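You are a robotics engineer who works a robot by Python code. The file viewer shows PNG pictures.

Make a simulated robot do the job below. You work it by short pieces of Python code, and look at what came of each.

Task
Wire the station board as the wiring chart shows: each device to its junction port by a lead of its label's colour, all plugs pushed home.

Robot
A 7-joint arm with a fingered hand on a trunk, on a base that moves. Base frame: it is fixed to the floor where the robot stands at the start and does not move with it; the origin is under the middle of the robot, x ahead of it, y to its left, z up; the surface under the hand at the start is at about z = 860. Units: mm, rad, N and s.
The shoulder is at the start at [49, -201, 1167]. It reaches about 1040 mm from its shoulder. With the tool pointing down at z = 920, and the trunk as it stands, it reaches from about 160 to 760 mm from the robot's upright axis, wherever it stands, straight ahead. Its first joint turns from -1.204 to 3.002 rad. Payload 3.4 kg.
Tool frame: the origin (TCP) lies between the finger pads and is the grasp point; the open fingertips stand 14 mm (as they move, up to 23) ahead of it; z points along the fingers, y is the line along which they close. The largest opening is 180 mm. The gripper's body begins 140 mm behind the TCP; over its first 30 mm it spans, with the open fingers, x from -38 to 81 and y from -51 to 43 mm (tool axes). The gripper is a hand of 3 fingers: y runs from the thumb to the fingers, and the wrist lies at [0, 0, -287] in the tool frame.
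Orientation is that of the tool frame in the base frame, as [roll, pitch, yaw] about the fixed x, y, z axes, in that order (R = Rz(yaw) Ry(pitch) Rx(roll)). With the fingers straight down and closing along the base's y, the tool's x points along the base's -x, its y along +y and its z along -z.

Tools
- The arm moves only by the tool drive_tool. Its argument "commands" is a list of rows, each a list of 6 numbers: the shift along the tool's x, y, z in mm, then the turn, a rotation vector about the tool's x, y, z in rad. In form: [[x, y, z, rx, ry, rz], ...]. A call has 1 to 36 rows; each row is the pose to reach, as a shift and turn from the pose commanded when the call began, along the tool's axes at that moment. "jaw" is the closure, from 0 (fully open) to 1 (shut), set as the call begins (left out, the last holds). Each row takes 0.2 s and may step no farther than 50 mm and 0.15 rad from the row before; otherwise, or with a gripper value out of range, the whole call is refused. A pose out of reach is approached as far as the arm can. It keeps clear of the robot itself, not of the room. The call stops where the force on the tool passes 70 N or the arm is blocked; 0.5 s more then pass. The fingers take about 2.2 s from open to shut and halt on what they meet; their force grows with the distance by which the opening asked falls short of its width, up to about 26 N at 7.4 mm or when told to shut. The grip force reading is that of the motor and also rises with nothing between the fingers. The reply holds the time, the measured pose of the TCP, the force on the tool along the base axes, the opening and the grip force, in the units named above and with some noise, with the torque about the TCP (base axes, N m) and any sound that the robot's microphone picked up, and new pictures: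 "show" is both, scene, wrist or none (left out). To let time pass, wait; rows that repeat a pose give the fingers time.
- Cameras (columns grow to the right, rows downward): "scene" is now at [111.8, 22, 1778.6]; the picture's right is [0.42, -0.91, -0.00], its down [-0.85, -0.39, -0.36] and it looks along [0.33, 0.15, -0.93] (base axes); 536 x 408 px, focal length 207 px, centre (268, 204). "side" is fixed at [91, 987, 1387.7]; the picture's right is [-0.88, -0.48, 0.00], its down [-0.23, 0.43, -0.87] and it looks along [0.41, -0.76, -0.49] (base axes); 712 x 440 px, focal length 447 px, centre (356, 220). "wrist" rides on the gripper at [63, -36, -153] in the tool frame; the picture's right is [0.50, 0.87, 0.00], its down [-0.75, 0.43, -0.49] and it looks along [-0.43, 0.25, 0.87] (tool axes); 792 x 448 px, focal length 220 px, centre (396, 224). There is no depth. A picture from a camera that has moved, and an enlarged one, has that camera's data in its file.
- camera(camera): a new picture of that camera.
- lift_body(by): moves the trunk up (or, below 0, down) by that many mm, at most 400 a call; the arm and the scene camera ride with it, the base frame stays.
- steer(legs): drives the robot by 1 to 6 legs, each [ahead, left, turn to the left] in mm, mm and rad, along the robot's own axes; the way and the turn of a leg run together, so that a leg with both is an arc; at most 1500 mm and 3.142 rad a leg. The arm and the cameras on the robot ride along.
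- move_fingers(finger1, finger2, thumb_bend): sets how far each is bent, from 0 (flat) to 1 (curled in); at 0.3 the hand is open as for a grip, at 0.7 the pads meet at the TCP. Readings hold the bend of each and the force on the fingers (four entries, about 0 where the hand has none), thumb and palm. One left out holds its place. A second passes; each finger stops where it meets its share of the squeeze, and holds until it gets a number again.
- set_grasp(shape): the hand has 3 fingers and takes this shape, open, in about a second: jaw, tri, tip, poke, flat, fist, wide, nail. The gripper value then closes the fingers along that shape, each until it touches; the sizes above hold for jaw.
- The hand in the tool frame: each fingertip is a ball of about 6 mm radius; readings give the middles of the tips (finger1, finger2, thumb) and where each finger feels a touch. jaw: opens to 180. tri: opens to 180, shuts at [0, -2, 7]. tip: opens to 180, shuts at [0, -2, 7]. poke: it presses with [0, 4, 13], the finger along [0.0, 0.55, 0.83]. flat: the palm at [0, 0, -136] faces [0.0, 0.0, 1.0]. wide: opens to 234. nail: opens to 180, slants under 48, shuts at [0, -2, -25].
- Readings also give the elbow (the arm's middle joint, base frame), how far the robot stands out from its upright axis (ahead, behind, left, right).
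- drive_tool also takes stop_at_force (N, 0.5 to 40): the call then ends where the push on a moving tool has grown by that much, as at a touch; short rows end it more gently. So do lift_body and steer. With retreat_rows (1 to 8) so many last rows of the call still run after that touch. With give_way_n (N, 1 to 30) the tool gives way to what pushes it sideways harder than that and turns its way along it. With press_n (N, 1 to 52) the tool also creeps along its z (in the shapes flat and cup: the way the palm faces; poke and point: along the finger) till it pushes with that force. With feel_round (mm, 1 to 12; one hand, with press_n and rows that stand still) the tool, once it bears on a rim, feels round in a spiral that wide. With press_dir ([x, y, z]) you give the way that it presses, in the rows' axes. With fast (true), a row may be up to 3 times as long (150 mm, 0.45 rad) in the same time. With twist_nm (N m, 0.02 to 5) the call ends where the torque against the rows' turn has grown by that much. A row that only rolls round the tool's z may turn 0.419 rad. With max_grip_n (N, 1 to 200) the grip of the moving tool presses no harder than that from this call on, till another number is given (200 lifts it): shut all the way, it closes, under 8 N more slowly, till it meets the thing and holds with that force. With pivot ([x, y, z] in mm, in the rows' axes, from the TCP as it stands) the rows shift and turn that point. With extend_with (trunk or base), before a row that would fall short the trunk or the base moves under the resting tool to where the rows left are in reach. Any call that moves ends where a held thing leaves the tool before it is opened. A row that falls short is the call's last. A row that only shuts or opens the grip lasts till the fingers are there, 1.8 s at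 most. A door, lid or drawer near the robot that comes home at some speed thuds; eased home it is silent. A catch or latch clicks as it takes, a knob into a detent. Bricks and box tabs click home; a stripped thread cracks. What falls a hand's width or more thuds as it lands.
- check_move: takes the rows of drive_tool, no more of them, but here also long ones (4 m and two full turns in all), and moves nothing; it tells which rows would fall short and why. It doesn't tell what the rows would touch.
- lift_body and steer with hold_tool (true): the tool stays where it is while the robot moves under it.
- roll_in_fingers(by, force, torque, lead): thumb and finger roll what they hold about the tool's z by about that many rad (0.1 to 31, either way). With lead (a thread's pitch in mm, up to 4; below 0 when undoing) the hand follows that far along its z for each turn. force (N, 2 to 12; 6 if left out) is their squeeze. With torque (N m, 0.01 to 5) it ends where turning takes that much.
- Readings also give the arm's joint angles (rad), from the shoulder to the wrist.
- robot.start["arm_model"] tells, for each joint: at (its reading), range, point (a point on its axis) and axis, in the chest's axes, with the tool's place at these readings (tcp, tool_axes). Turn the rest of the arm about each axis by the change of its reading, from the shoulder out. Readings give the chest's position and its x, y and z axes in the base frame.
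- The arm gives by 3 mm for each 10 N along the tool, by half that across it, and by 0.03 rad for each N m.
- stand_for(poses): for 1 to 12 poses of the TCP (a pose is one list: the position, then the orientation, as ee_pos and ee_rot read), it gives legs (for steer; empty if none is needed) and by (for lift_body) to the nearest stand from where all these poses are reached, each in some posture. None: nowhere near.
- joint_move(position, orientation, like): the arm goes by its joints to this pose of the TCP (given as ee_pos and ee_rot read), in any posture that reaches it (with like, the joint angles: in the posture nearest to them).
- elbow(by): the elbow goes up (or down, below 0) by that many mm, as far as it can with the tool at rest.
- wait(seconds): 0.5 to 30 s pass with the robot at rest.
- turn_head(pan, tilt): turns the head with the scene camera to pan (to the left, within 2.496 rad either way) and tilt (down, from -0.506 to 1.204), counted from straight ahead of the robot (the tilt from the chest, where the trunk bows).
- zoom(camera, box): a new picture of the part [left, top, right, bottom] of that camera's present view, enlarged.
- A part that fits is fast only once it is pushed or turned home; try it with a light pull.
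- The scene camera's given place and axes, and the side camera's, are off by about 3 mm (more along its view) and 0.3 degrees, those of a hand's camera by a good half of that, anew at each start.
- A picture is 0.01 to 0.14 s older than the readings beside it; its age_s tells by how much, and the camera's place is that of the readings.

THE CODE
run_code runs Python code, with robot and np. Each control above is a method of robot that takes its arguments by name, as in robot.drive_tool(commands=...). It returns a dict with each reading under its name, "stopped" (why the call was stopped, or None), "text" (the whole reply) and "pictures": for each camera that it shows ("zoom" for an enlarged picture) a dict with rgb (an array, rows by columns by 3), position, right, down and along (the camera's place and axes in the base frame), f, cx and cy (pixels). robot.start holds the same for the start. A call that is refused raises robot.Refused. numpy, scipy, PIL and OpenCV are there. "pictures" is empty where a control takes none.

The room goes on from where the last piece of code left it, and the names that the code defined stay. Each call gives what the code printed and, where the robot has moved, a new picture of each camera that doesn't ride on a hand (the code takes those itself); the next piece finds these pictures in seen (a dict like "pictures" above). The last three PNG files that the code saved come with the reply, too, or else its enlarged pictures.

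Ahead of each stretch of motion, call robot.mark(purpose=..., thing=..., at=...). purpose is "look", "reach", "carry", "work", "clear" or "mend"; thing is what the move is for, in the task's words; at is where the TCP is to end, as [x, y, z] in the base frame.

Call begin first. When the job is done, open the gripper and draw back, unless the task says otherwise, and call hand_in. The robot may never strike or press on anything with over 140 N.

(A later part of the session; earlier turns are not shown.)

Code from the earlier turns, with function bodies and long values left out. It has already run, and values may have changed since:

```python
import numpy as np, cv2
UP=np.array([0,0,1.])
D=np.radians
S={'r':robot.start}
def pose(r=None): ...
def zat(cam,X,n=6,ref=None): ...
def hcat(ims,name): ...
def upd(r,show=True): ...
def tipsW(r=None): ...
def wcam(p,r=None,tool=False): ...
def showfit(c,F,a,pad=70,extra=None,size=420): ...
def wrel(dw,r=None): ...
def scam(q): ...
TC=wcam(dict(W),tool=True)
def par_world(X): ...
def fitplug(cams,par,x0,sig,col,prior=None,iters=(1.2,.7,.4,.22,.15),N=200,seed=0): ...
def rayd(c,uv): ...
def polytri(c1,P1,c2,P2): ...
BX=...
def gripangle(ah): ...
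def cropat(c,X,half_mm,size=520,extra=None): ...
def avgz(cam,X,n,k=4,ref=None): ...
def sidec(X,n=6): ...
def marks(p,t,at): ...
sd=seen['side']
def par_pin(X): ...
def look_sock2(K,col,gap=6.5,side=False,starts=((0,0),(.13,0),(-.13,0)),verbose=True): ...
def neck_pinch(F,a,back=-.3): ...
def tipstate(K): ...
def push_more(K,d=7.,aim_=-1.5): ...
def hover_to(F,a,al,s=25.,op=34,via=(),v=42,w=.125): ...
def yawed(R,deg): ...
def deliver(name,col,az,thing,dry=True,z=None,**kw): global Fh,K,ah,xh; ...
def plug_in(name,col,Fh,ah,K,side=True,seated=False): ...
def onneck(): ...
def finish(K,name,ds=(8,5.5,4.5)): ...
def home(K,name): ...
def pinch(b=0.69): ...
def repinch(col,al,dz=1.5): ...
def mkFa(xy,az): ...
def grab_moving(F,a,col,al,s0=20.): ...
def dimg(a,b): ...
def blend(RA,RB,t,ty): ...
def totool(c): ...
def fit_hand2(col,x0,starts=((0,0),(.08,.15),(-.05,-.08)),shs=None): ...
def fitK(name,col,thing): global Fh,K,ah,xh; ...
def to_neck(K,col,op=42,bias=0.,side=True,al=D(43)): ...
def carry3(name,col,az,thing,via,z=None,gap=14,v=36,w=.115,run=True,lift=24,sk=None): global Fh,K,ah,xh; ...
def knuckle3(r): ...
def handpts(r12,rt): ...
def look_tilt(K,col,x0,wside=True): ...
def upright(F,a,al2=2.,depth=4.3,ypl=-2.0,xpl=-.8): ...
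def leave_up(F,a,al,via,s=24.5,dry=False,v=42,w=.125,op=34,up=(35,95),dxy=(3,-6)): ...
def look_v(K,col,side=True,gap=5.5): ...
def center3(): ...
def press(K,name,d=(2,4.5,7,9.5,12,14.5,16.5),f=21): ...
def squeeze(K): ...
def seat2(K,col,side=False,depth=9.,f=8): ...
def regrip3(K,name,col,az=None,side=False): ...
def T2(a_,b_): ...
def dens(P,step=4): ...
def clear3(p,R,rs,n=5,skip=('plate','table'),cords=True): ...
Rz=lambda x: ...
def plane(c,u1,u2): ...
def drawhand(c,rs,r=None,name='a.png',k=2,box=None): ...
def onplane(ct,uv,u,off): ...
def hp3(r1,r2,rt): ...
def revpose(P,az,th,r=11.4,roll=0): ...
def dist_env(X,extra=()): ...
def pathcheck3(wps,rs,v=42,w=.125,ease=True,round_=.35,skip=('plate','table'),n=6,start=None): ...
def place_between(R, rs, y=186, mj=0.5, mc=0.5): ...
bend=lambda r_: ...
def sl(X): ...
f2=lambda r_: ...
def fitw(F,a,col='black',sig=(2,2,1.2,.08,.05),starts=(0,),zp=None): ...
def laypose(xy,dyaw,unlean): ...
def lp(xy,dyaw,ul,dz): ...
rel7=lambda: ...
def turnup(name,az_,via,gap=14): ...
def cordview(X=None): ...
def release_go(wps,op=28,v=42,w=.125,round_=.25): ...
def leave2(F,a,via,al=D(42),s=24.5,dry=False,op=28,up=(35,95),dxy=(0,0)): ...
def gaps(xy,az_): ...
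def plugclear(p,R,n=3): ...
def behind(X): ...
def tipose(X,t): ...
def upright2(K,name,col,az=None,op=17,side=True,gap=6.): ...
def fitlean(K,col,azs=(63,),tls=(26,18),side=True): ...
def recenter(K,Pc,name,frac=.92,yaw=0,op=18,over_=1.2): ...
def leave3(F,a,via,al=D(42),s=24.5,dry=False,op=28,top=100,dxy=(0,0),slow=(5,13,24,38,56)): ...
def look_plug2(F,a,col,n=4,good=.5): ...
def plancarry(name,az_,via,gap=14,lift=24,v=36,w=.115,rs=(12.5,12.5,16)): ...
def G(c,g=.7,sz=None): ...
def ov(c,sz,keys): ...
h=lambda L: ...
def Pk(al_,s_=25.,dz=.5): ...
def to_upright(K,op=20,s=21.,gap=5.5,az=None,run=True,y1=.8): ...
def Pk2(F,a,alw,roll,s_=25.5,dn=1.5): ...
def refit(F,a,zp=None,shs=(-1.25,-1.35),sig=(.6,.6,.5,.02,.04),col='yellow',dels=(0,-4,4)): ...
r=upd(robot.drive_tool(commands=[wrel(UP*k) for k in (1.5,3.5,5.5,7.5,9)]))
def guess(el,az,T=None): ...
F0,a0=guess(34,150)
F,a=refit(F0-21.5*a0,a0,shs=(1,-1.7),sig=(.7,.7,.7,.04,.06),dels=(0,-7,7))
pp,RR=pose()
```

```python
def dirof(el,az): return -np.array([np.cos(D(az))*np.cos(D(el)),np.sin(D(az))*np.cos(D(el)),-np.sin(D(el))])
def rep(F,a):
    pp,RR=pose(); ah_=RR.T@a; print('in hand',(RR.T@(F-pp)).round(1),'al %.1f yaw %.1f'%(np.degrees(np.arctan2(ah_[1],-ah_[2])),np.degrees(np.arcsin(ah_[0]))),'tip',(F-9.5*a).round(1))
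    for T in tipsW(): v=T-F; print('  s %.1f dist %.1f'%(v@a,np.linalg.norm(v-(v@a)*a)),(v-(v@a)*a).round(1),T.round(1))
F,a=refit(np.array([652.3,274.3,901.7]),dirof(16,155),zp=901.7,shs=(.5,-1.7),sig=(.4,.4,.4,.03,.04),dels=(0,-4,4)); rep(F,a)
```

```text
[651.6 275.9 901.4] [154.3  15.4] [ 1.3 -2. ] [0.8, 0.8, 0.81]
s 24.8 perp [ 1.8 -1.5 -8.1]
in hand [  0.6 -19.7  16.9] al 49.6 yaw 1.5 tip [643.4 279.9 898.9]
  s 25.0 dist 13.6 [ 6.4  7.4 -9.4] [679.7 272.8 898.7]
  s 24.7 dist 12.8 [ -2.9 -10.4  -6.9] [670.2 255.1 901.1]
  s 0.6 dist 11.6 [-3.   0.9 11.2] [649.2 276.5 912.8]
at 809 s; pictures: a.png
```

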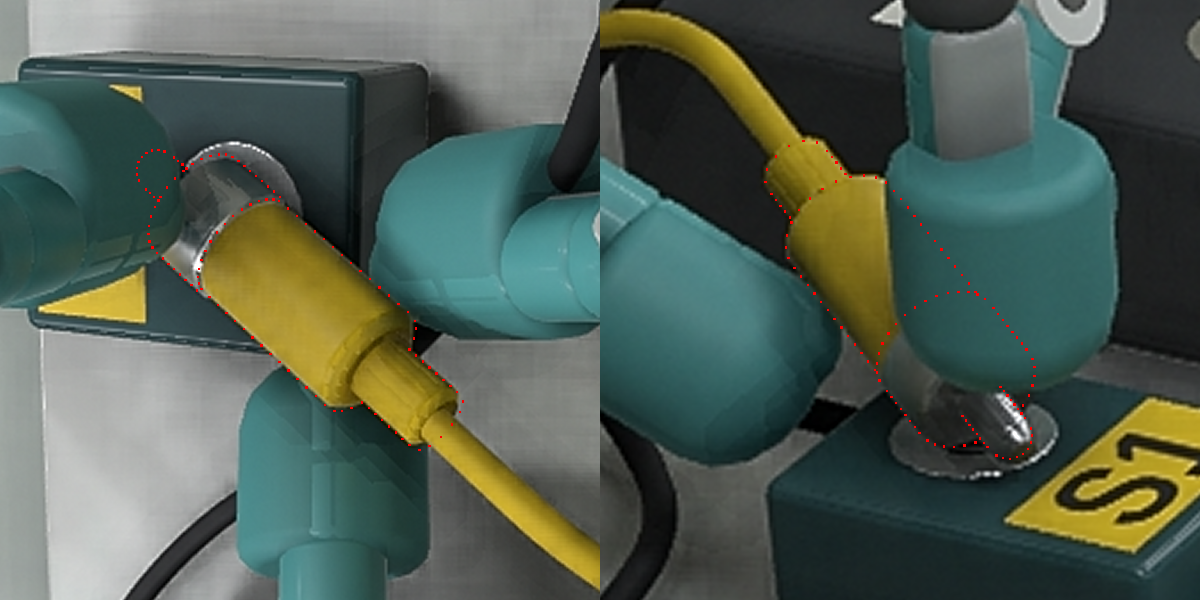

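```python
r=upd(robot.drive_tool(commands=[wrel(UP*k) for k in (1.5,3.5,5.5,7.5,9)])); print(r['bend'])
pp,RR=pose(); cw=wcam(zat('wrist',np.array([0,-3,12.]),5,ref=TC)); cs=zat('side',F+15*a+UP*4,6,ref=sd)
hcat([cropat(cw,F+15*a+UP*4,40,600),cropat(cs,F+15*a+UP*4,40,600)],'b.png')
F0,a0=guess(30,155); F,a=refit(F0-24.8*a0,a0,shs=(1,-1.7),sig=(.4,.4,.4,.03,.05),dels=(0,-6,-12)); rep(F,a)
```

```text
t 810.4 stop: None | p [673.5, 261.0, 918.7] F [-0.5, 0.7, -0.5] M [0.01, -0.01, 0.01] open 19.3 grip 0.4 
   ff [0.2, 0.1, 0.0, 0.0, 0.0, 0.1] tips [[11.2, 5.3, 8.4], [-8.8, 5.5, 7.7], [0.2, -27.2, 8.0]] q [1.421, 0.333, -1.651, 1.063, 1.908, -1.546, 1.175]
   >> ["joints allow a turn about the tool's z of: [1.92, -4.189]", 'stops so far: 1']
[0.68, 0.68, 0.61]
[651.5 270.8 906.1] [157.6  25.1] [-0.6 -1. ] [0.75, 0.78, 0.78]
s 24.5 perp [ 3.4 -0.9 -7.4]
in hand [ -1.4 -16.5  21.6] al 39.8 yaw 4.4 tip [643.5 274.1 902.1]
  s 24.9 dist 13.6 [ 7.4  8.2 -7.9] [679.7 270.4 908.9]
  s 24.1 dist 12.3 [ -0.6 -10.1  -7. ] [671.  252.4 909.4]
  s 3.7 dist 17.0 [-5.9  4.5 15.3] [648.7 274.  923. ]
at 811 s; pictures: scene, side, b.png, a.png
```

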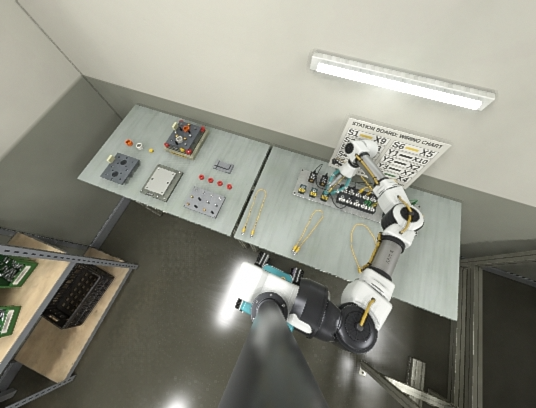

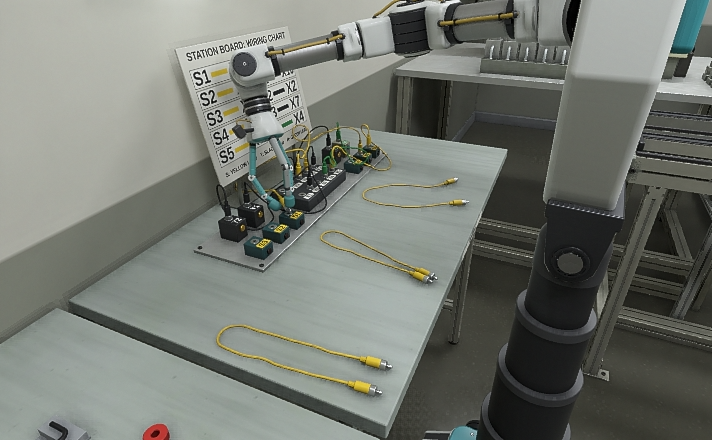

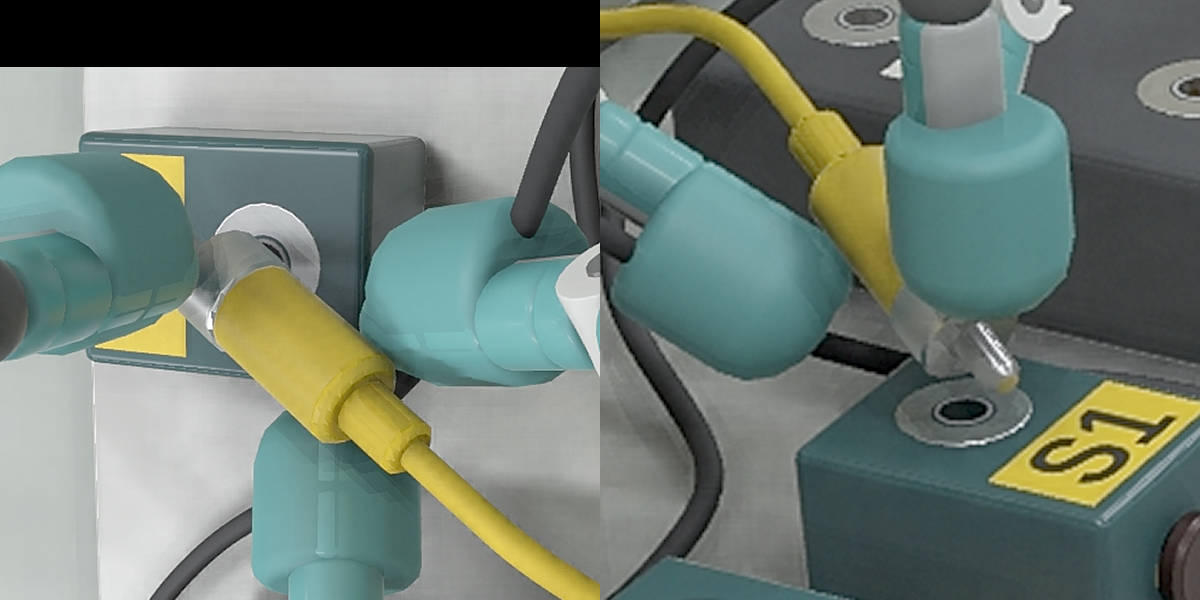

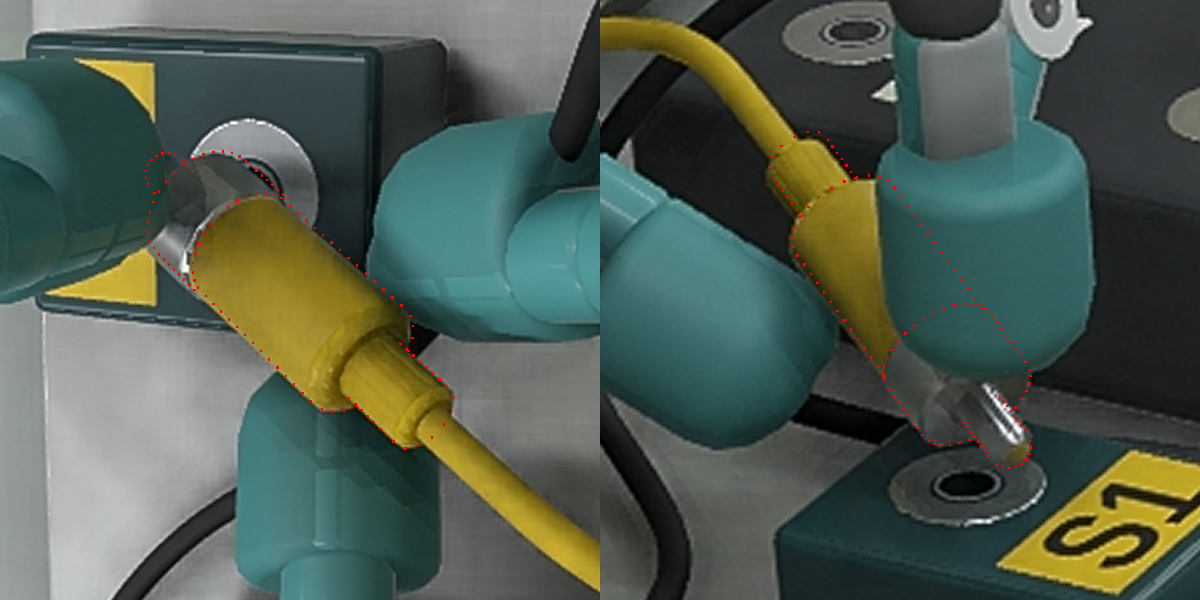

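```python
r=upd(robot.move_fingers(thumb_bend=bend(20.5))); print(r['bend'])
pp,RR=pose(); cw=wcam(zat('wrist',np.array([0,-3,12.]),5,ref=TC)); cs=zat('side',F+15*a,6,ref=sd)
hcat([cropat(cw,F+15*a,40,600),cropat(cs,F+15*a,40,600)],'b.png')
F0,a0=guess(27,156); F,a=refit(F0-24.*a0,a0,shs=(.3,-1.4),sig=(.5,.5,.5,.03,.05),dels=(0,-5,5)); rep(F,a)
```

```text
t 811.4 stop: None | p [673.6, 260.8, 918.7] F [0.4, -0.5, -0.5] M [-0.03, -0.01, -0.01] open 14.9 grip 0.3 
   ff [0.2, 0.2, 0.0, 0.0, 0.1, 0.1] tips [[11.2, 5.3, 8.4], [-8.8, 5.5, 7.7], [0.5, -21.6, 7.3]] q [1.421, 0.333, -1.651, 1.063, 1.908, -1.546, 1.175]
   >> ['mean force: [-0.02, 0.12, -0.26]', 'stops so far: 1']
[0.68, 0.68, 0.63]
[652.5 270.1 903.5] [158.3  31.2] [-0.4 -0.8] [0.79, 0.78, 0.79]
s 24.0 perp [ 3.9 -1.3 -6.8]
in hand [ -1.4 -14.5  23.5] al 33.7 yaw 4.8 tip [644.9 273.1 898.6]
  s 24.5 dist 13.4 [ 7.9  7.8 -7.4] [679.8 270.2 908.9]
  s 23.5 dist 12.2 [ -0.  -10.5  -6.3] [671.1 252.2 909.4]
  s 9.6 dist 14.9 [-6.4  4.6 12.7] [653.7 271.6 921.2]
at 811 s; pictures: scene, side, b.png, a.png
```

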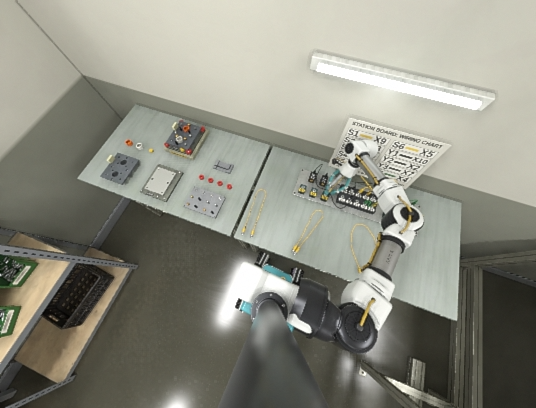

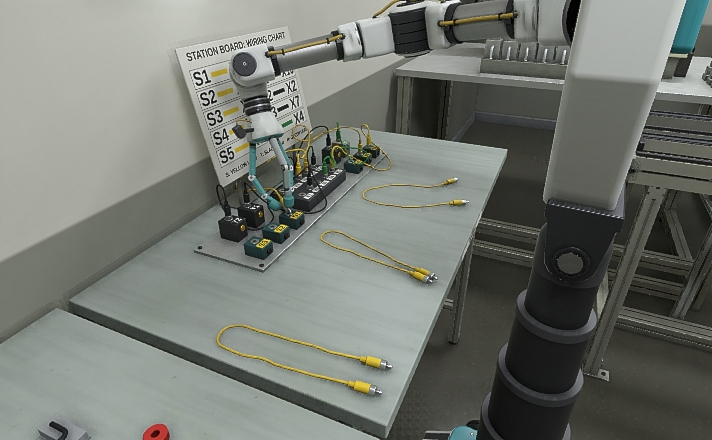

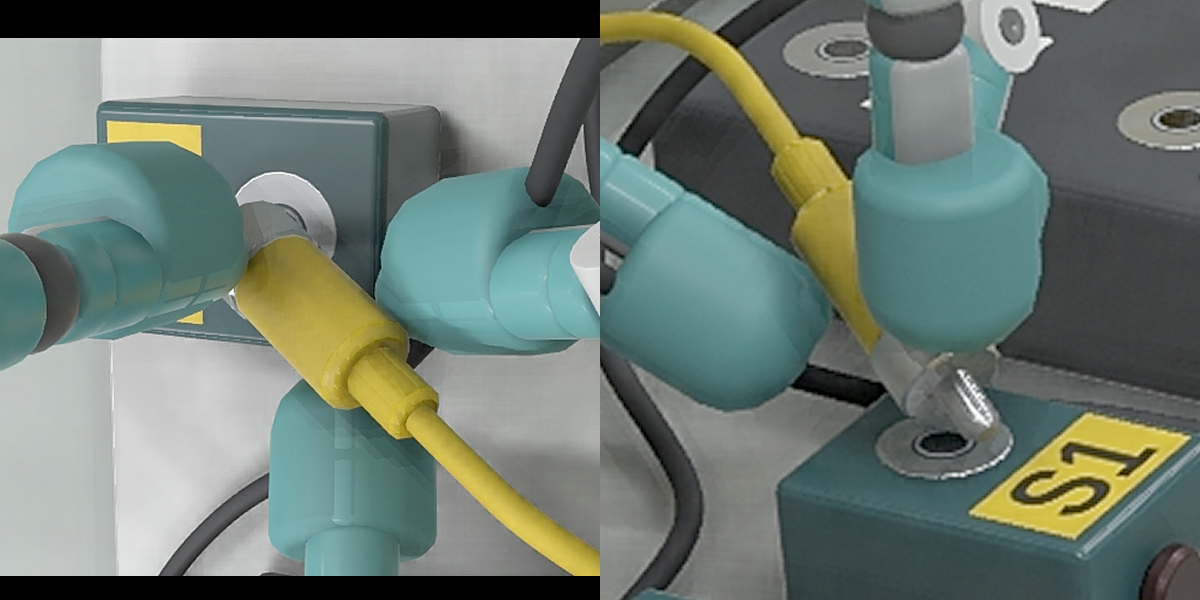

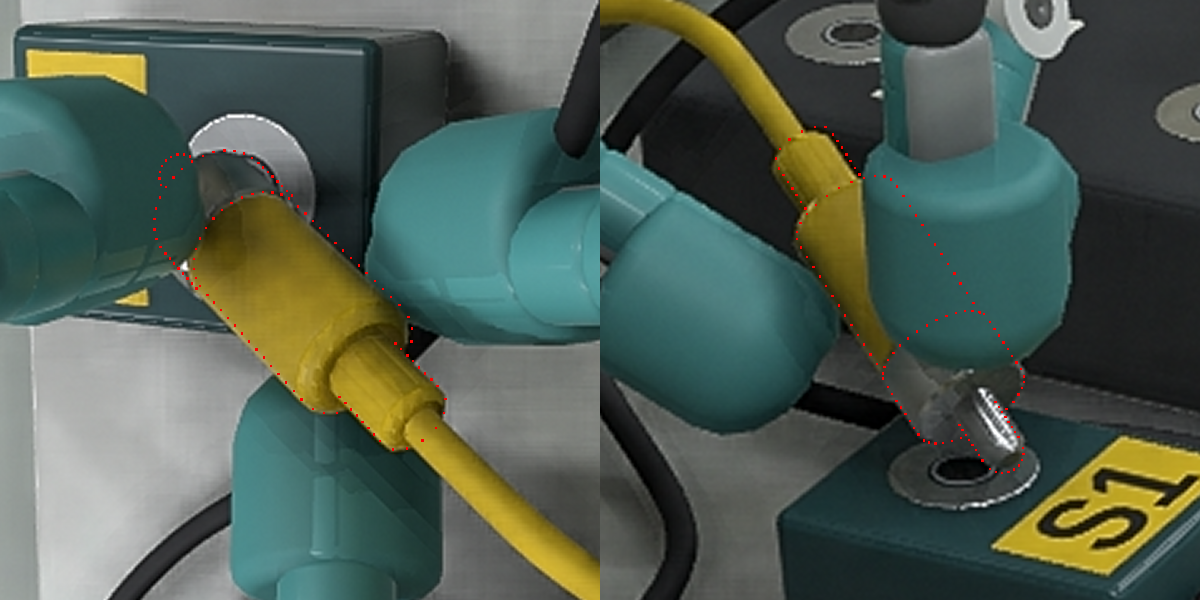

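```python
r=upd(robot.drive_tool(commands=[wrel(UP*k) for k in (2,4.5,6.8,8)]))
r=upd(robot.move_fingers(thumb_bend=bend(14.5))); print(r['bend'])
pp,RR=pose(); M=F+15*a+UP*6; cw=wcam(zat('wrist',np.array([0,-3,12.]),5,ref=TC)); cs=zat('side',M,6,ref=sd)
hcat([cropat(cw,M,40,600),cropat(cs,M,40,600)],'b.png')
F0,a0=guess(47,157); F,a=refit(F0-24.*a0,a0,shs=(0,-1.1),sig=(.6,.6,.6,.05,.06),dels=(0,-7,7)); rep(F,a)
```

```text
t 812.5 stop: None | p [672.1, 262.5, 925.7] F [-0.5, 0.2, -0.3] M [-0.01, 0.0, -0.02] open 14.9 grip 0.2 
   ff [0.1, 0.2, 0.0, 0.1, 0.1, 0.0] tips [[11.2, 5.3, 8.4], [-8.8, 5.5, 7.7], [0.5, -21.6, 7.3]] q [1.429, 0.34, -1.646, 1.079, 1.911, -1.553, 1.185]
   >> ["joints allow a turn about the tool's z of: [1.92, -4.189]", 'stops so far: 1']
t 813.9 stop: None | p [672.1, 262.5, 925.9] F [-0.2, 0.1, 1.2] M [-0.01, -0.03, -0.02] open 6.7 grip 0.5 
   ff [0.4, 0.2, 0.1, 0.1, 0.3, 0.0] tips [[8.6, 3.4, 7.2], [-8.2, 7.0, 6.3], [0.2, -17.6, 7.1]] q [1.429, 0.34, -1.646, 1.079, 1.911, -1.555, 1.185]
   >> ['mean force: [-0.14, -0.04, 0.02]', 'touch: [[3.1, -0.1, 6.1], -, [-0.8, -12.1, 8.7]]', 'stops so far: 1']
[0.69, 0.68, 0.65]
[651.2 269.8 905.2] [154.8  49.6] [-0.4 -0.9] [0.89, 0.85, 0.88]
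s 24.9 perp [ 8.  -1.1 -6.6]
in hand [ -3.1 -11.1  28. ] al 15.4 yaw 1.4 tip [645.7 272.4 897.9]
  s 24.2 dist 13.9 [10.6  7.  -5.7] [676.1 270.1 917.9]
  s 25.6 dist 13.0 [ 5.4 -9.2 -7.5] [671.6 253.5 917.2]
  s 18.5 dist 12.2 [-6.8  6.7  7.6] [655.3 271.4 926.9]
at 814 s; pictures: scene, side, b.png, a.png
```

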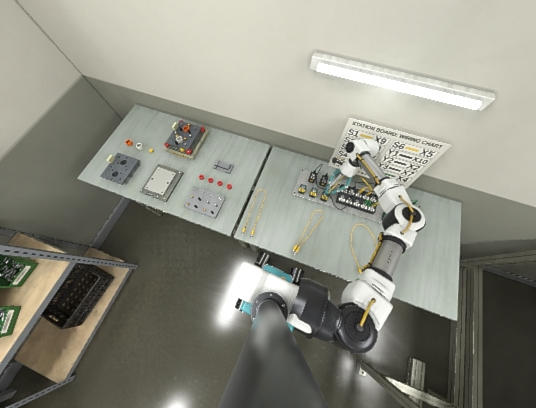

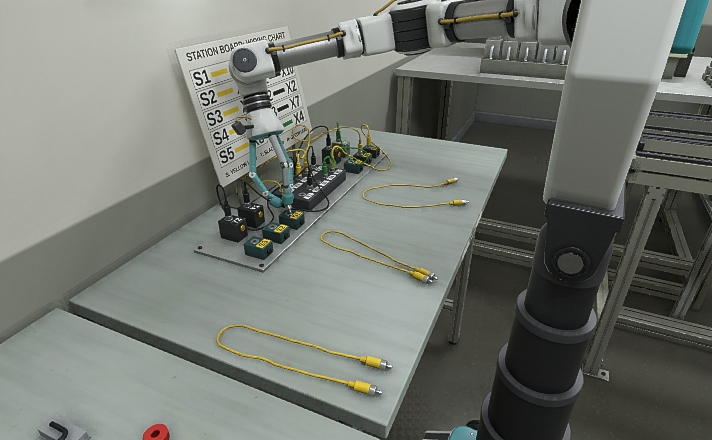

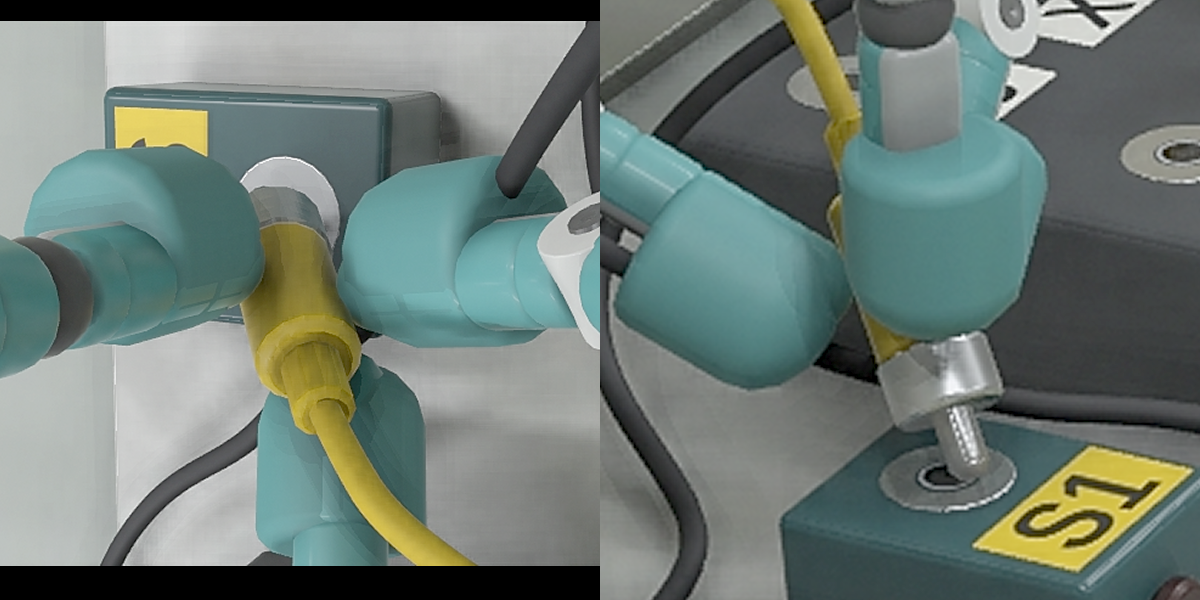

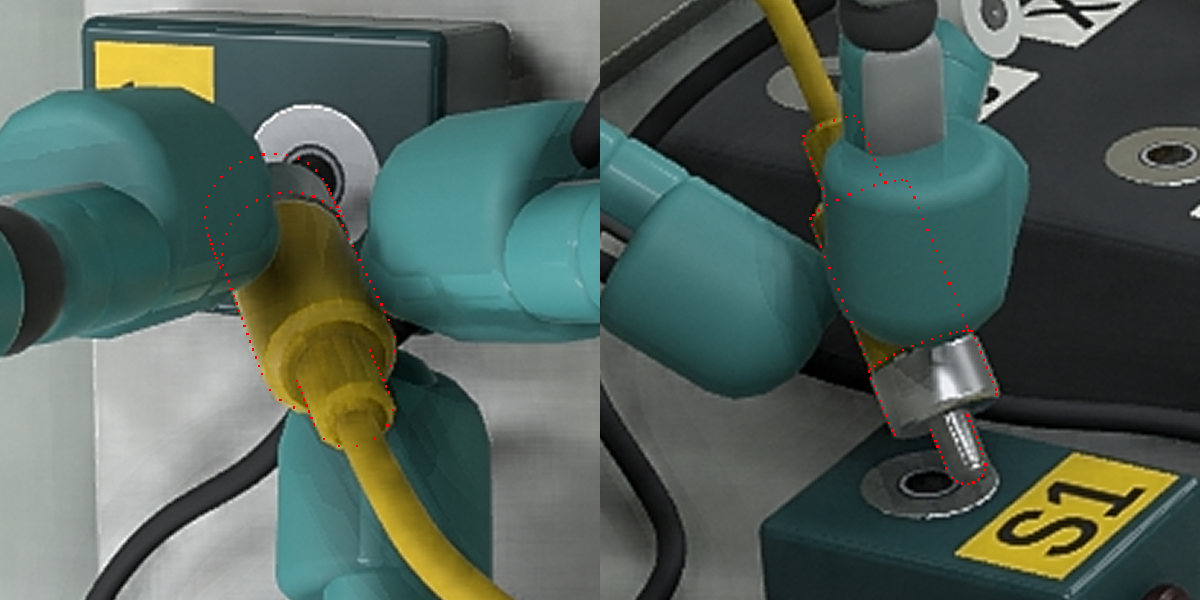

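```python
r=upd(robot.drive_tool(commands=[wrel([0,0,0])],jaw=1.0,max_grip_n=14)); c,rad=center3(); print(c,rad)
pp,RR=pose(); M=F+15*a; cw=wcam(zat('wrist',np.array([0,-3,12.]),5,ref=TC)); cs=zat('side',M,6,ref=sd)
hcat([cropat(cw,M,40,600),cropat(cs,M,40,600)],'b.png')
a0=RR@np.array([0,np.sin(D(11)),-np.cos(D(11))]); F0=pp+RR@np.array([*c,7.])-21*a0
F,a=refit(F0,a0,shs=(0,-1.1),sig=(.8,.8,.8,.07,.06),dels=(0,-7,7)); rep(F,a)
```

```text
t 815.0 stop: None | p [672.1, 262.5, 926.0] F [-0.2, 0.1, -0.8] M [-0.02, 0.02, 0.03] open 10.4 grip 10.5 
   ff [0.1, 0.0, 0.0, 0.1, 0.0, 0.1] tips [[1.7, -1.1, 3.6], [-5.1, 3.0, 5.0], [-0.4, -8.7, 4.5]] q [1.429, 0.34, -1.646, 1.079, 1.911, -1.555, 1.185]
   >> ['mean force: [-0.23, -0.2, -0.03]', "joints allow a turn about the tool's z of: [1.92, -4.189]", 'stops so far: 1']
[-4.39 -3.51] 6.54679807332758
[648.5 271.7 899.1] [174.7  60. ] [ 0.  -0.3] [0.75, 0.68, 0.75]
s 31.0 perp [ 6.6 -8.8 -4.2]
in hand [ -2.7 -11.5  35.1] al 3.1 yaw 10.8 tip [643.7 272.1 890.8]
  s 32.3 dist 8.8 [ 6.1 -5.  -3.8] [670.6 265.2 923.2]
  s 29.8 dist 15.2 [  7.  -12.6  -4.7] [670.3 257.7 920.2]
  s 30.6 dist 3.7 [-0.5 -3.6  0.1] [663.2 266.6 925.6]
at 816 s; pictures: scene, side, b.png, a.png
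```

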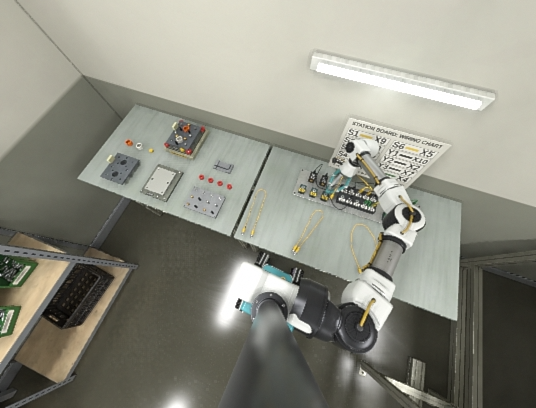

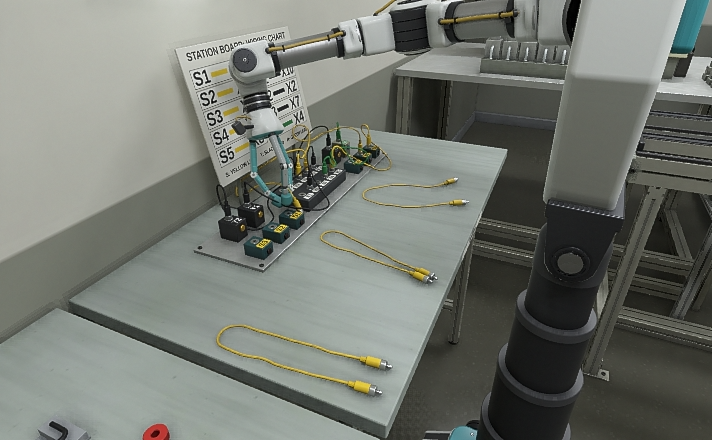

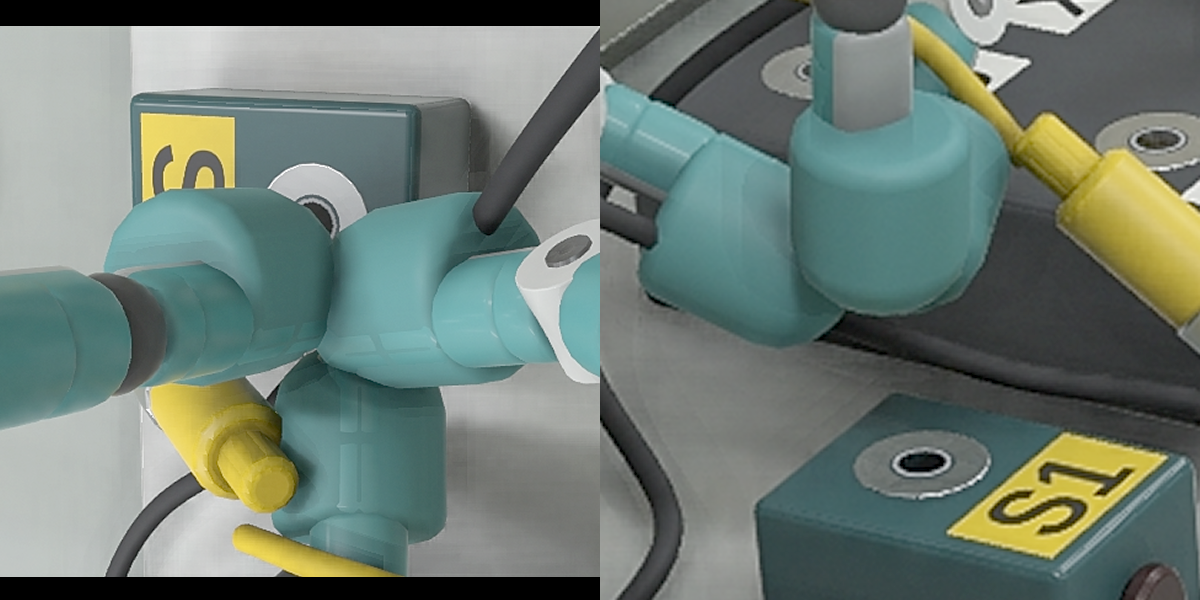

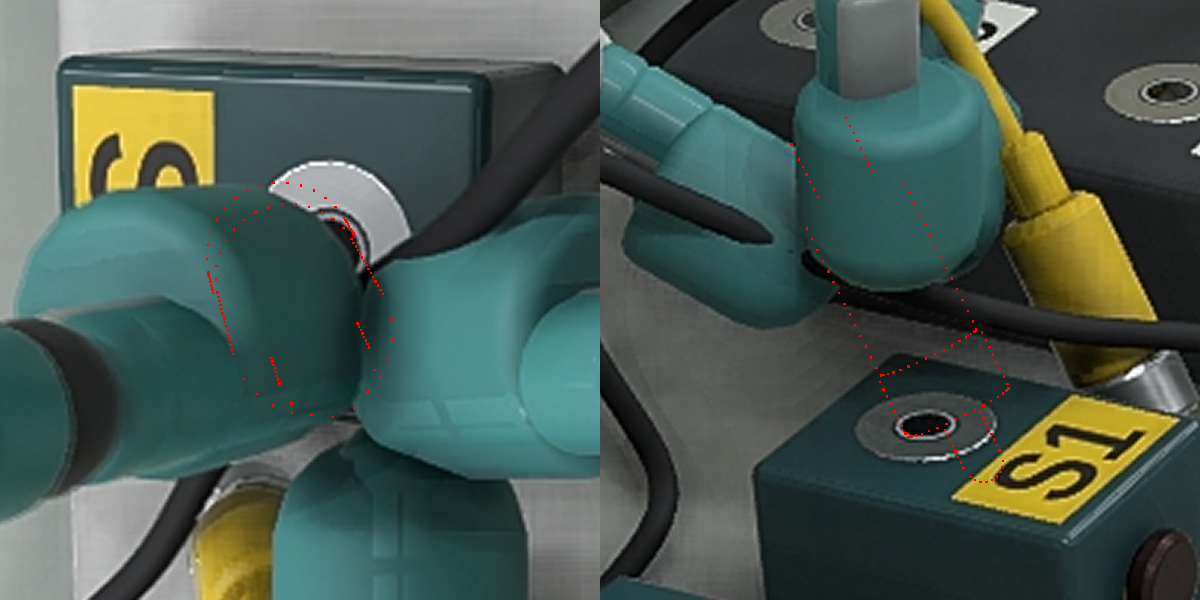

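```python
X=np.array([660,240,905.])
cs=sidec(X,6); pp,RR=pose()
cw=wcam(zat('wrist',RR.T@(X-pp),2,ref=TC)); sc_=scam(zat('scene',X,6))
G(cs,sz=2).save('a.png'); G(cw,sz=1.8).save('b.png'); G(sc_,sz=2).save('c.png')
print(S['r']['fingertips'])
```

```text
[[1.7, -1.1, 3.6], [-5.1, 3.0, 5.0], [-0.4, -8.7, 4.5]]
at 816 s; pictures: a.png, b.png, c.png
```

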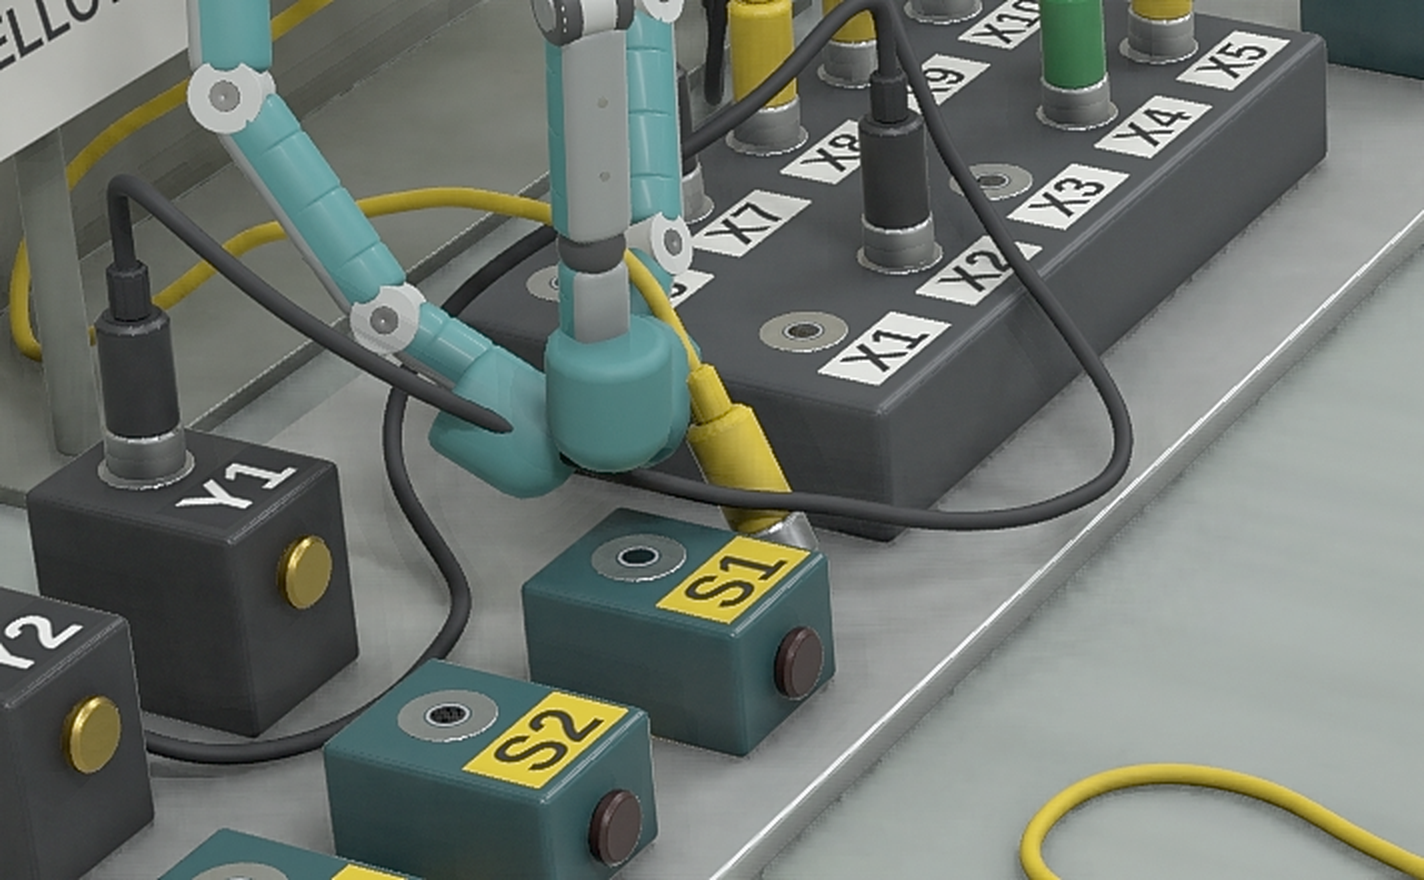

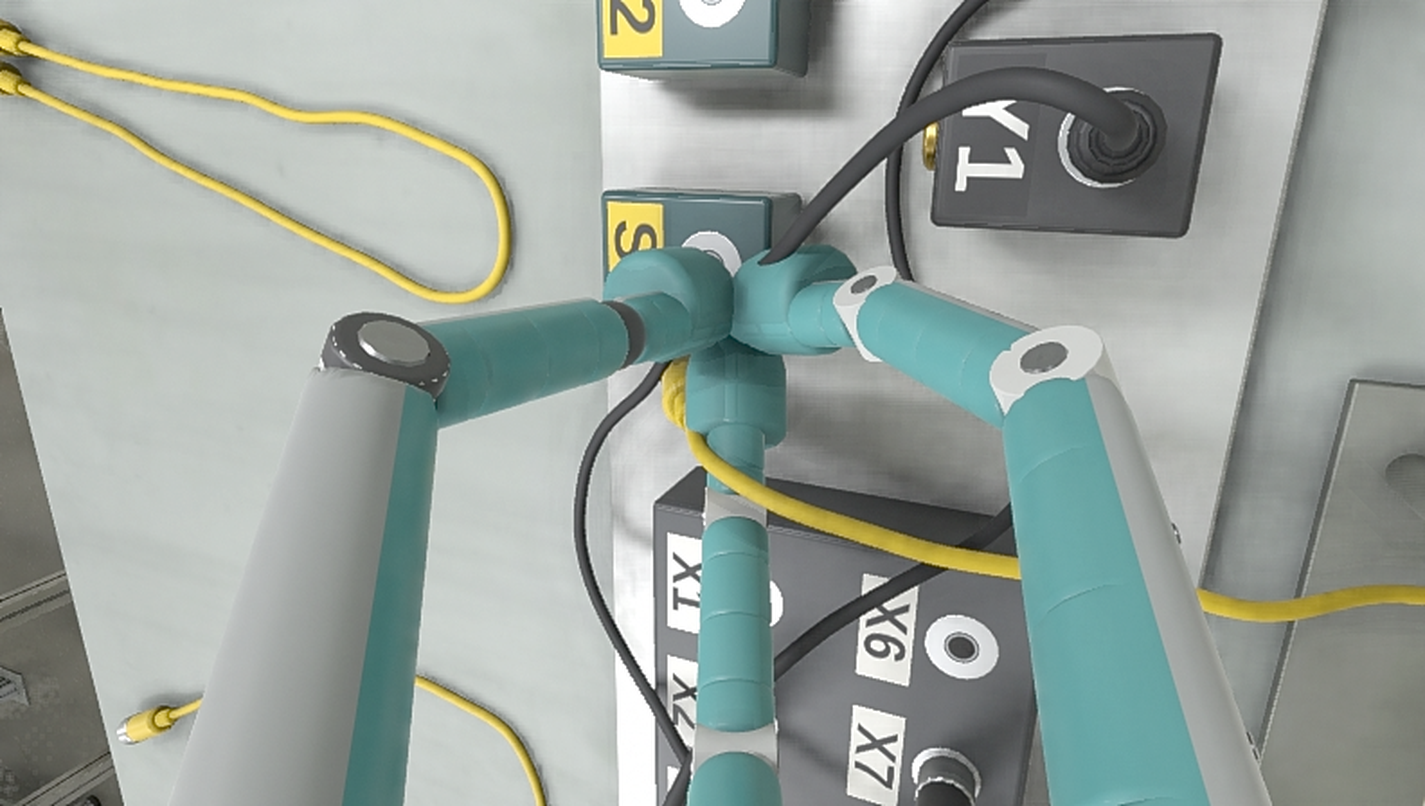

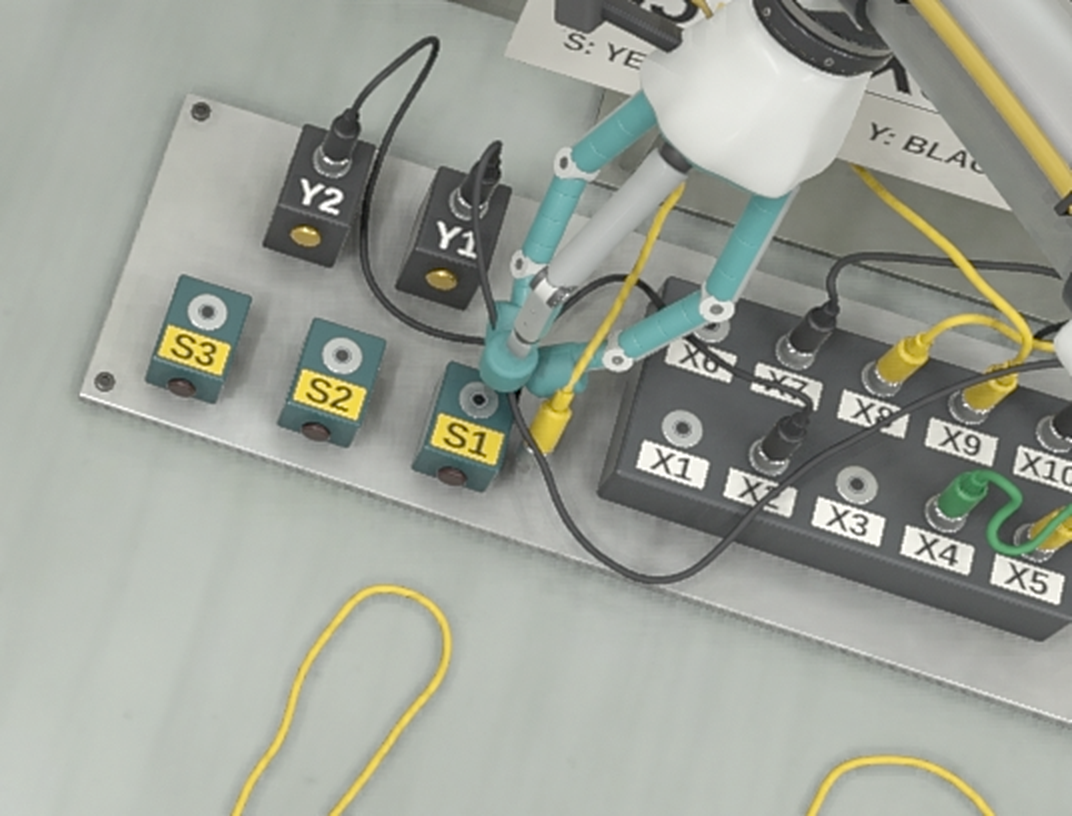

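```python
h2=lambda L,s:[(u/s,v/s) for u,v in L]
print('yellow'); o=polytri(cw,h2([(690,432),(710,465),(760,498),(850,535),(940,560),(1015,570),(1210,600),(1300,610)],1.8),cs,h2([(705,372),(690,345),(660,295),(630,255),(590,228),(545,208),(470,195),(400,203),(340,215),(280,230),(230,250),(160,300)],2))
print('black'); o=polytri(cw,h2([(960,90),(900,128),(830,195),(770,255),(660,372),(620,410),(585,470),(582,560)],1.8),cs,h2([(120,182),(200,250),(300,325),(400,380),(505,425),(570,462),(640,482),(720,497),(800,505),(950,520),(1050,508),(1115,475),(1125,430)],2))
for nm_,u1,u2 in (('neck top',(703/2,370/2),(562/2,397/2)),('body top',(721/2,422/2),(556/2,413/2)),('collar',(778/2,530/2),(541/2,447/2))):
    d1=rayd(cs,u1); d2=rayd(sc_,u2); o1=np.array(cs['position']); o2=np.array(sc_['position']); s=np.linalg.lstsq(np.c_[d1,-d2],o2-o1,rcond=None)[0]; print(nm_,(o1+s[0]*d1).round(1),(o2+s[1]*d2).round(1))
```

```text
yellow
(383.3333333333333, 240.0) [[674.2, 251.1, 951.7, 0.1]]
(394.44444444444446, 258.3333333333333) [[668.6, 233.3, 925.7, -0.0], [675.9, 242.1, 944.4, 0.0]]
(422.22222222222223, 276.6666666666667) [[686.8, 237.5, 944.0, 0.0]]
(472.22222222222223, 297.22222222222223) [[705.1, 233.9, 942.7, 0.1]]
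(522.2222222222222, 311.1111111111111) [[722.0, 231.7, 939.4, 0.2]]
(563.8888888888889, 316.6666666666667) [[735.5, 231.3, 935.0, 0.1]]
(672.2222222222222, 333.3333333333333) [[771.8, 227.3, 919.3, 0.1]]
(722.2222222222222, 338.88888888888886) [[789.9, 224.7, 908.7, 0.1]]
black
(533.3333333333334, 50.0) [[714.5, 312.9, 963.5, -0.2]]
(500.0, 71.11111111111111) [[705.5, 307.7, 953.7, -0.1]]
(461.1111111111111, 108.33333333333333) [[691.9, 295.8, 937.9, -0.0]]
(427.77777777777777, 141.66666666666666) [[677.3, 281.7, 924.1, -0.2]]
(366.6666666666667, 206.66666666666666) [[640.9, 242.8, 896.7, -0.0]]
(344.44444444444446, 227.77777777777777) [[626.2, 227.2, 890.8, -0.2]]
(325.0, 261.1111111111111) [[610.8, 201.8, 883.2, -0.2]]
(323.3333333333333, 311.1111111111111) [[608.8, 168.0, 880.1, -0.1]]
neck top [661.6 234.7 916.9] [660.1 234.  916.2]
body top [659.2 233.4 905.5] [657.6 232.6 904.7]
collar [649.3 230.6 882.6] [649.9 230.9 882.9]
at 816 s; pictures: none, as the robot has not moved
```

```python
a0=np.array([661,234.4,916.5])-np.array([649.5,230.8,882.7]); a0/=np.linalg.norm(a0); F0=np.array([649.5,230.8,882.7])-7*a0; print(F0,a0,np.degrees(np.arcsin(a0[2])))
M=F0+16*a0; cs=zat('side',M,6,ref=sd); cs['shift']=5; sc6=scam(zat('scene',M,6)); sc6['shift']=7; cw=wcam(avgz('wrist',RR.T@(M-pp),4,k=2,ref=TC))
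pr=lambda X_,F,a: .02*((X_[:,5:7]-np.array([0,-1.1]))**2).sum(1)+.003*(X_[:,7:9]**2).sum(1)
out=[fitplug([cw,cs,sc6],par_world,[*M,np.arctan2(-a0[1],-a0[0]),np.arcsin(a0[2]),0,-1.1,0,0],(1,1,1,.15,.05,.4,.4,1.5,1.5),'yellow',prior=pr,N=300,seed=i,iters=(.9,.6,.4,.3)) for i in range(2)]
for o in out: print(o[1].round(1),np.degrees(o[0][3:5]).round(1),o[0][5:].round(1),round(o[3],2))
x,F,a,sc=max(out,key=lambda o:o[3]); rep(F,a)
hcat([showfit(cw,F,a,size=500,pad=120),showfit(cs,F+x[5]*cs['right']+x[6]*cs['down'],a,size=500,pad=80),showfit(sc6,F+x[7]*sc6['right']+x[8]*sc6['down'],a,size=500,pad=40)],'a.png')
print({k:(v['c'].round(1).tolist(),v['h'].round(1).tolist()) for k,v in BX.items() if k in('S1','J','plate','Y1','S2')})
```

```text
[647.26 230.1  876.11] [0.32 0.1  0.94] 70.37792972771734
[655.8 229.  875.1] [-150.4   78.6] [ 0.2 -1.1 -0.8 -1. ] 1.33
[654.4 229.  874. ] [-157.2   77.4] [ 0.1 -1.  -0.8 -1.2] 1.34
in hand [-38.   21.7  47.3] al -16.8 yaw 9.7 tip [652.5 228.1 864.7]
  s 54.4 dist 32.3 [ 5.3 31.6 -3.8] [670.6 265.2 923.2]
  s 50.7 dist 25.3 [ 5.7 24.5 -3.3] [670.3 257.7 920.2]
  s 55.3 dist 33.2 [-2.3 33.  -2.4] [663.2 266.6 925.6]
{'J': ([701.7, 105.5, 882.2], [53.5, 105.0, 16.2]), 'plate': ([699.5, 100.0, 864.0], [89.5, 340.0, 4.0]), 'S1': ([644.8, 270.9, 880.5], [25.0, 20.0, 14.5]), 'S2': ([640.4, 335.8, 880.5], [25.0, 20.0, 14.5]), 'Y1': ([730.5, 309.1, 888.5], [24.0, 20.0, 22.5])}
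at 816 s; pictures: a.png
```

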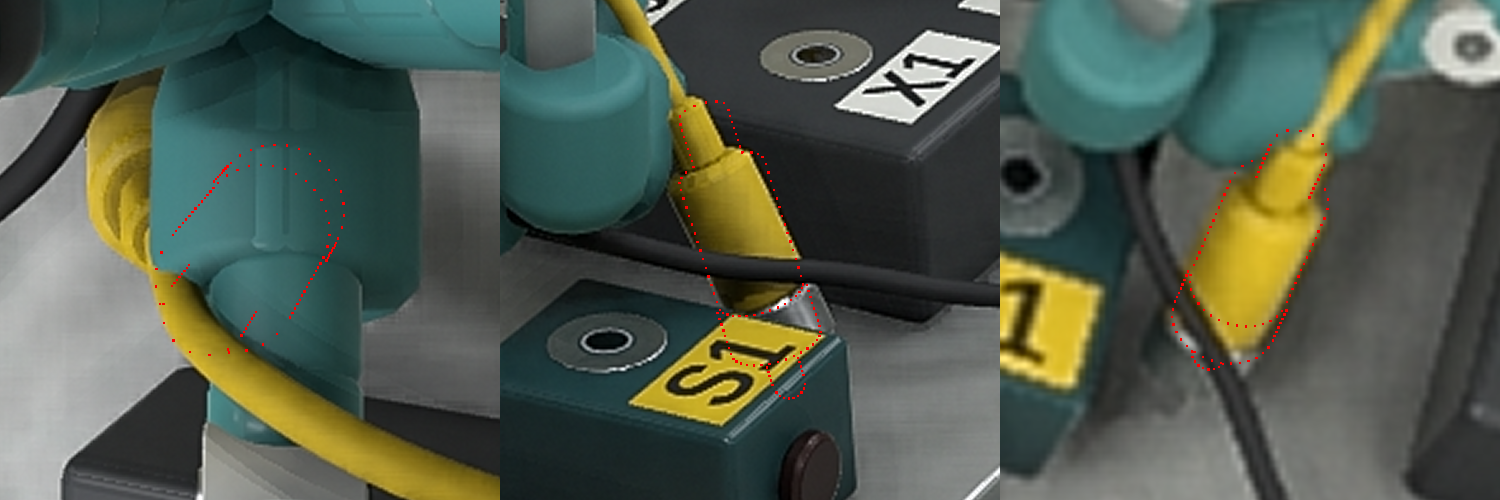

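```python
pr=lambda X_,F,a: .02*((X_[:,5:7]-np.array([0,-1.1]))**2).sum(1)+.003*(X_[:,7:9]**2).sum(1)+.05*((F-9.5*a)[:,2]-868.6)**2
F0=np.array([647,231,877.3]); M=F0+16*a0
out=[fitplug([cs,sc6],par_world,[*M,np.arctan2(-a0[1],-a0[0]),np.arcsin(a0[2]),0,-1.1,0,0],(.7,.7,.5,.1,.04,.4,.4,1.,1.),'yellow',prior=pr,N=300,seed=i,iters=(.7,.5,.4,.3)) for i in range(2)]
for o in out: print(o[1].round(1),np.degrees(o[0][3:5]).round(1),o[0][5:].round(1),round(o[3],2))
x,F,a,sc=max(out,key=lambda o:o[3]); rep(F,a)
hcat([showfit(cw,F,a,size=500,pad=120),showfit(cs,F+x[5]*cs['right']+x[6]*cs['down'],a,size=500,pad=80),showfit(sc6,F+x[7]*sc6['right']+x[8]*sc6['down'],a,size=500,pad=40)],'a.png')
```

```text
[649.6 231.5 877.3] [-164.7   68. ] [ 0.1 -0.7  1.2 -0.8] 1.03
[649.6 231.5 877.3] [-165.2   68.2] [ 0.  -0.7  1.2 -0.8] 1.03
in hand [-38.   15.3  46.5] al -8.5 yaw 14.7 tip [646.1 230.5 868.5]
  s 53.5 dist 28.7 [ 1.8 28.4 -3.7] [670.6 265.2 923.2]
  s 49.8 dist 21.8 [ 2.8 21.3 -3.3] [670.3 257.7 920.2]
  s 53.2 dist 30.4 [-5.5 29.9 -1. ] [663.2 266.6 925.6]
at 816 s; pictures: a.png
```

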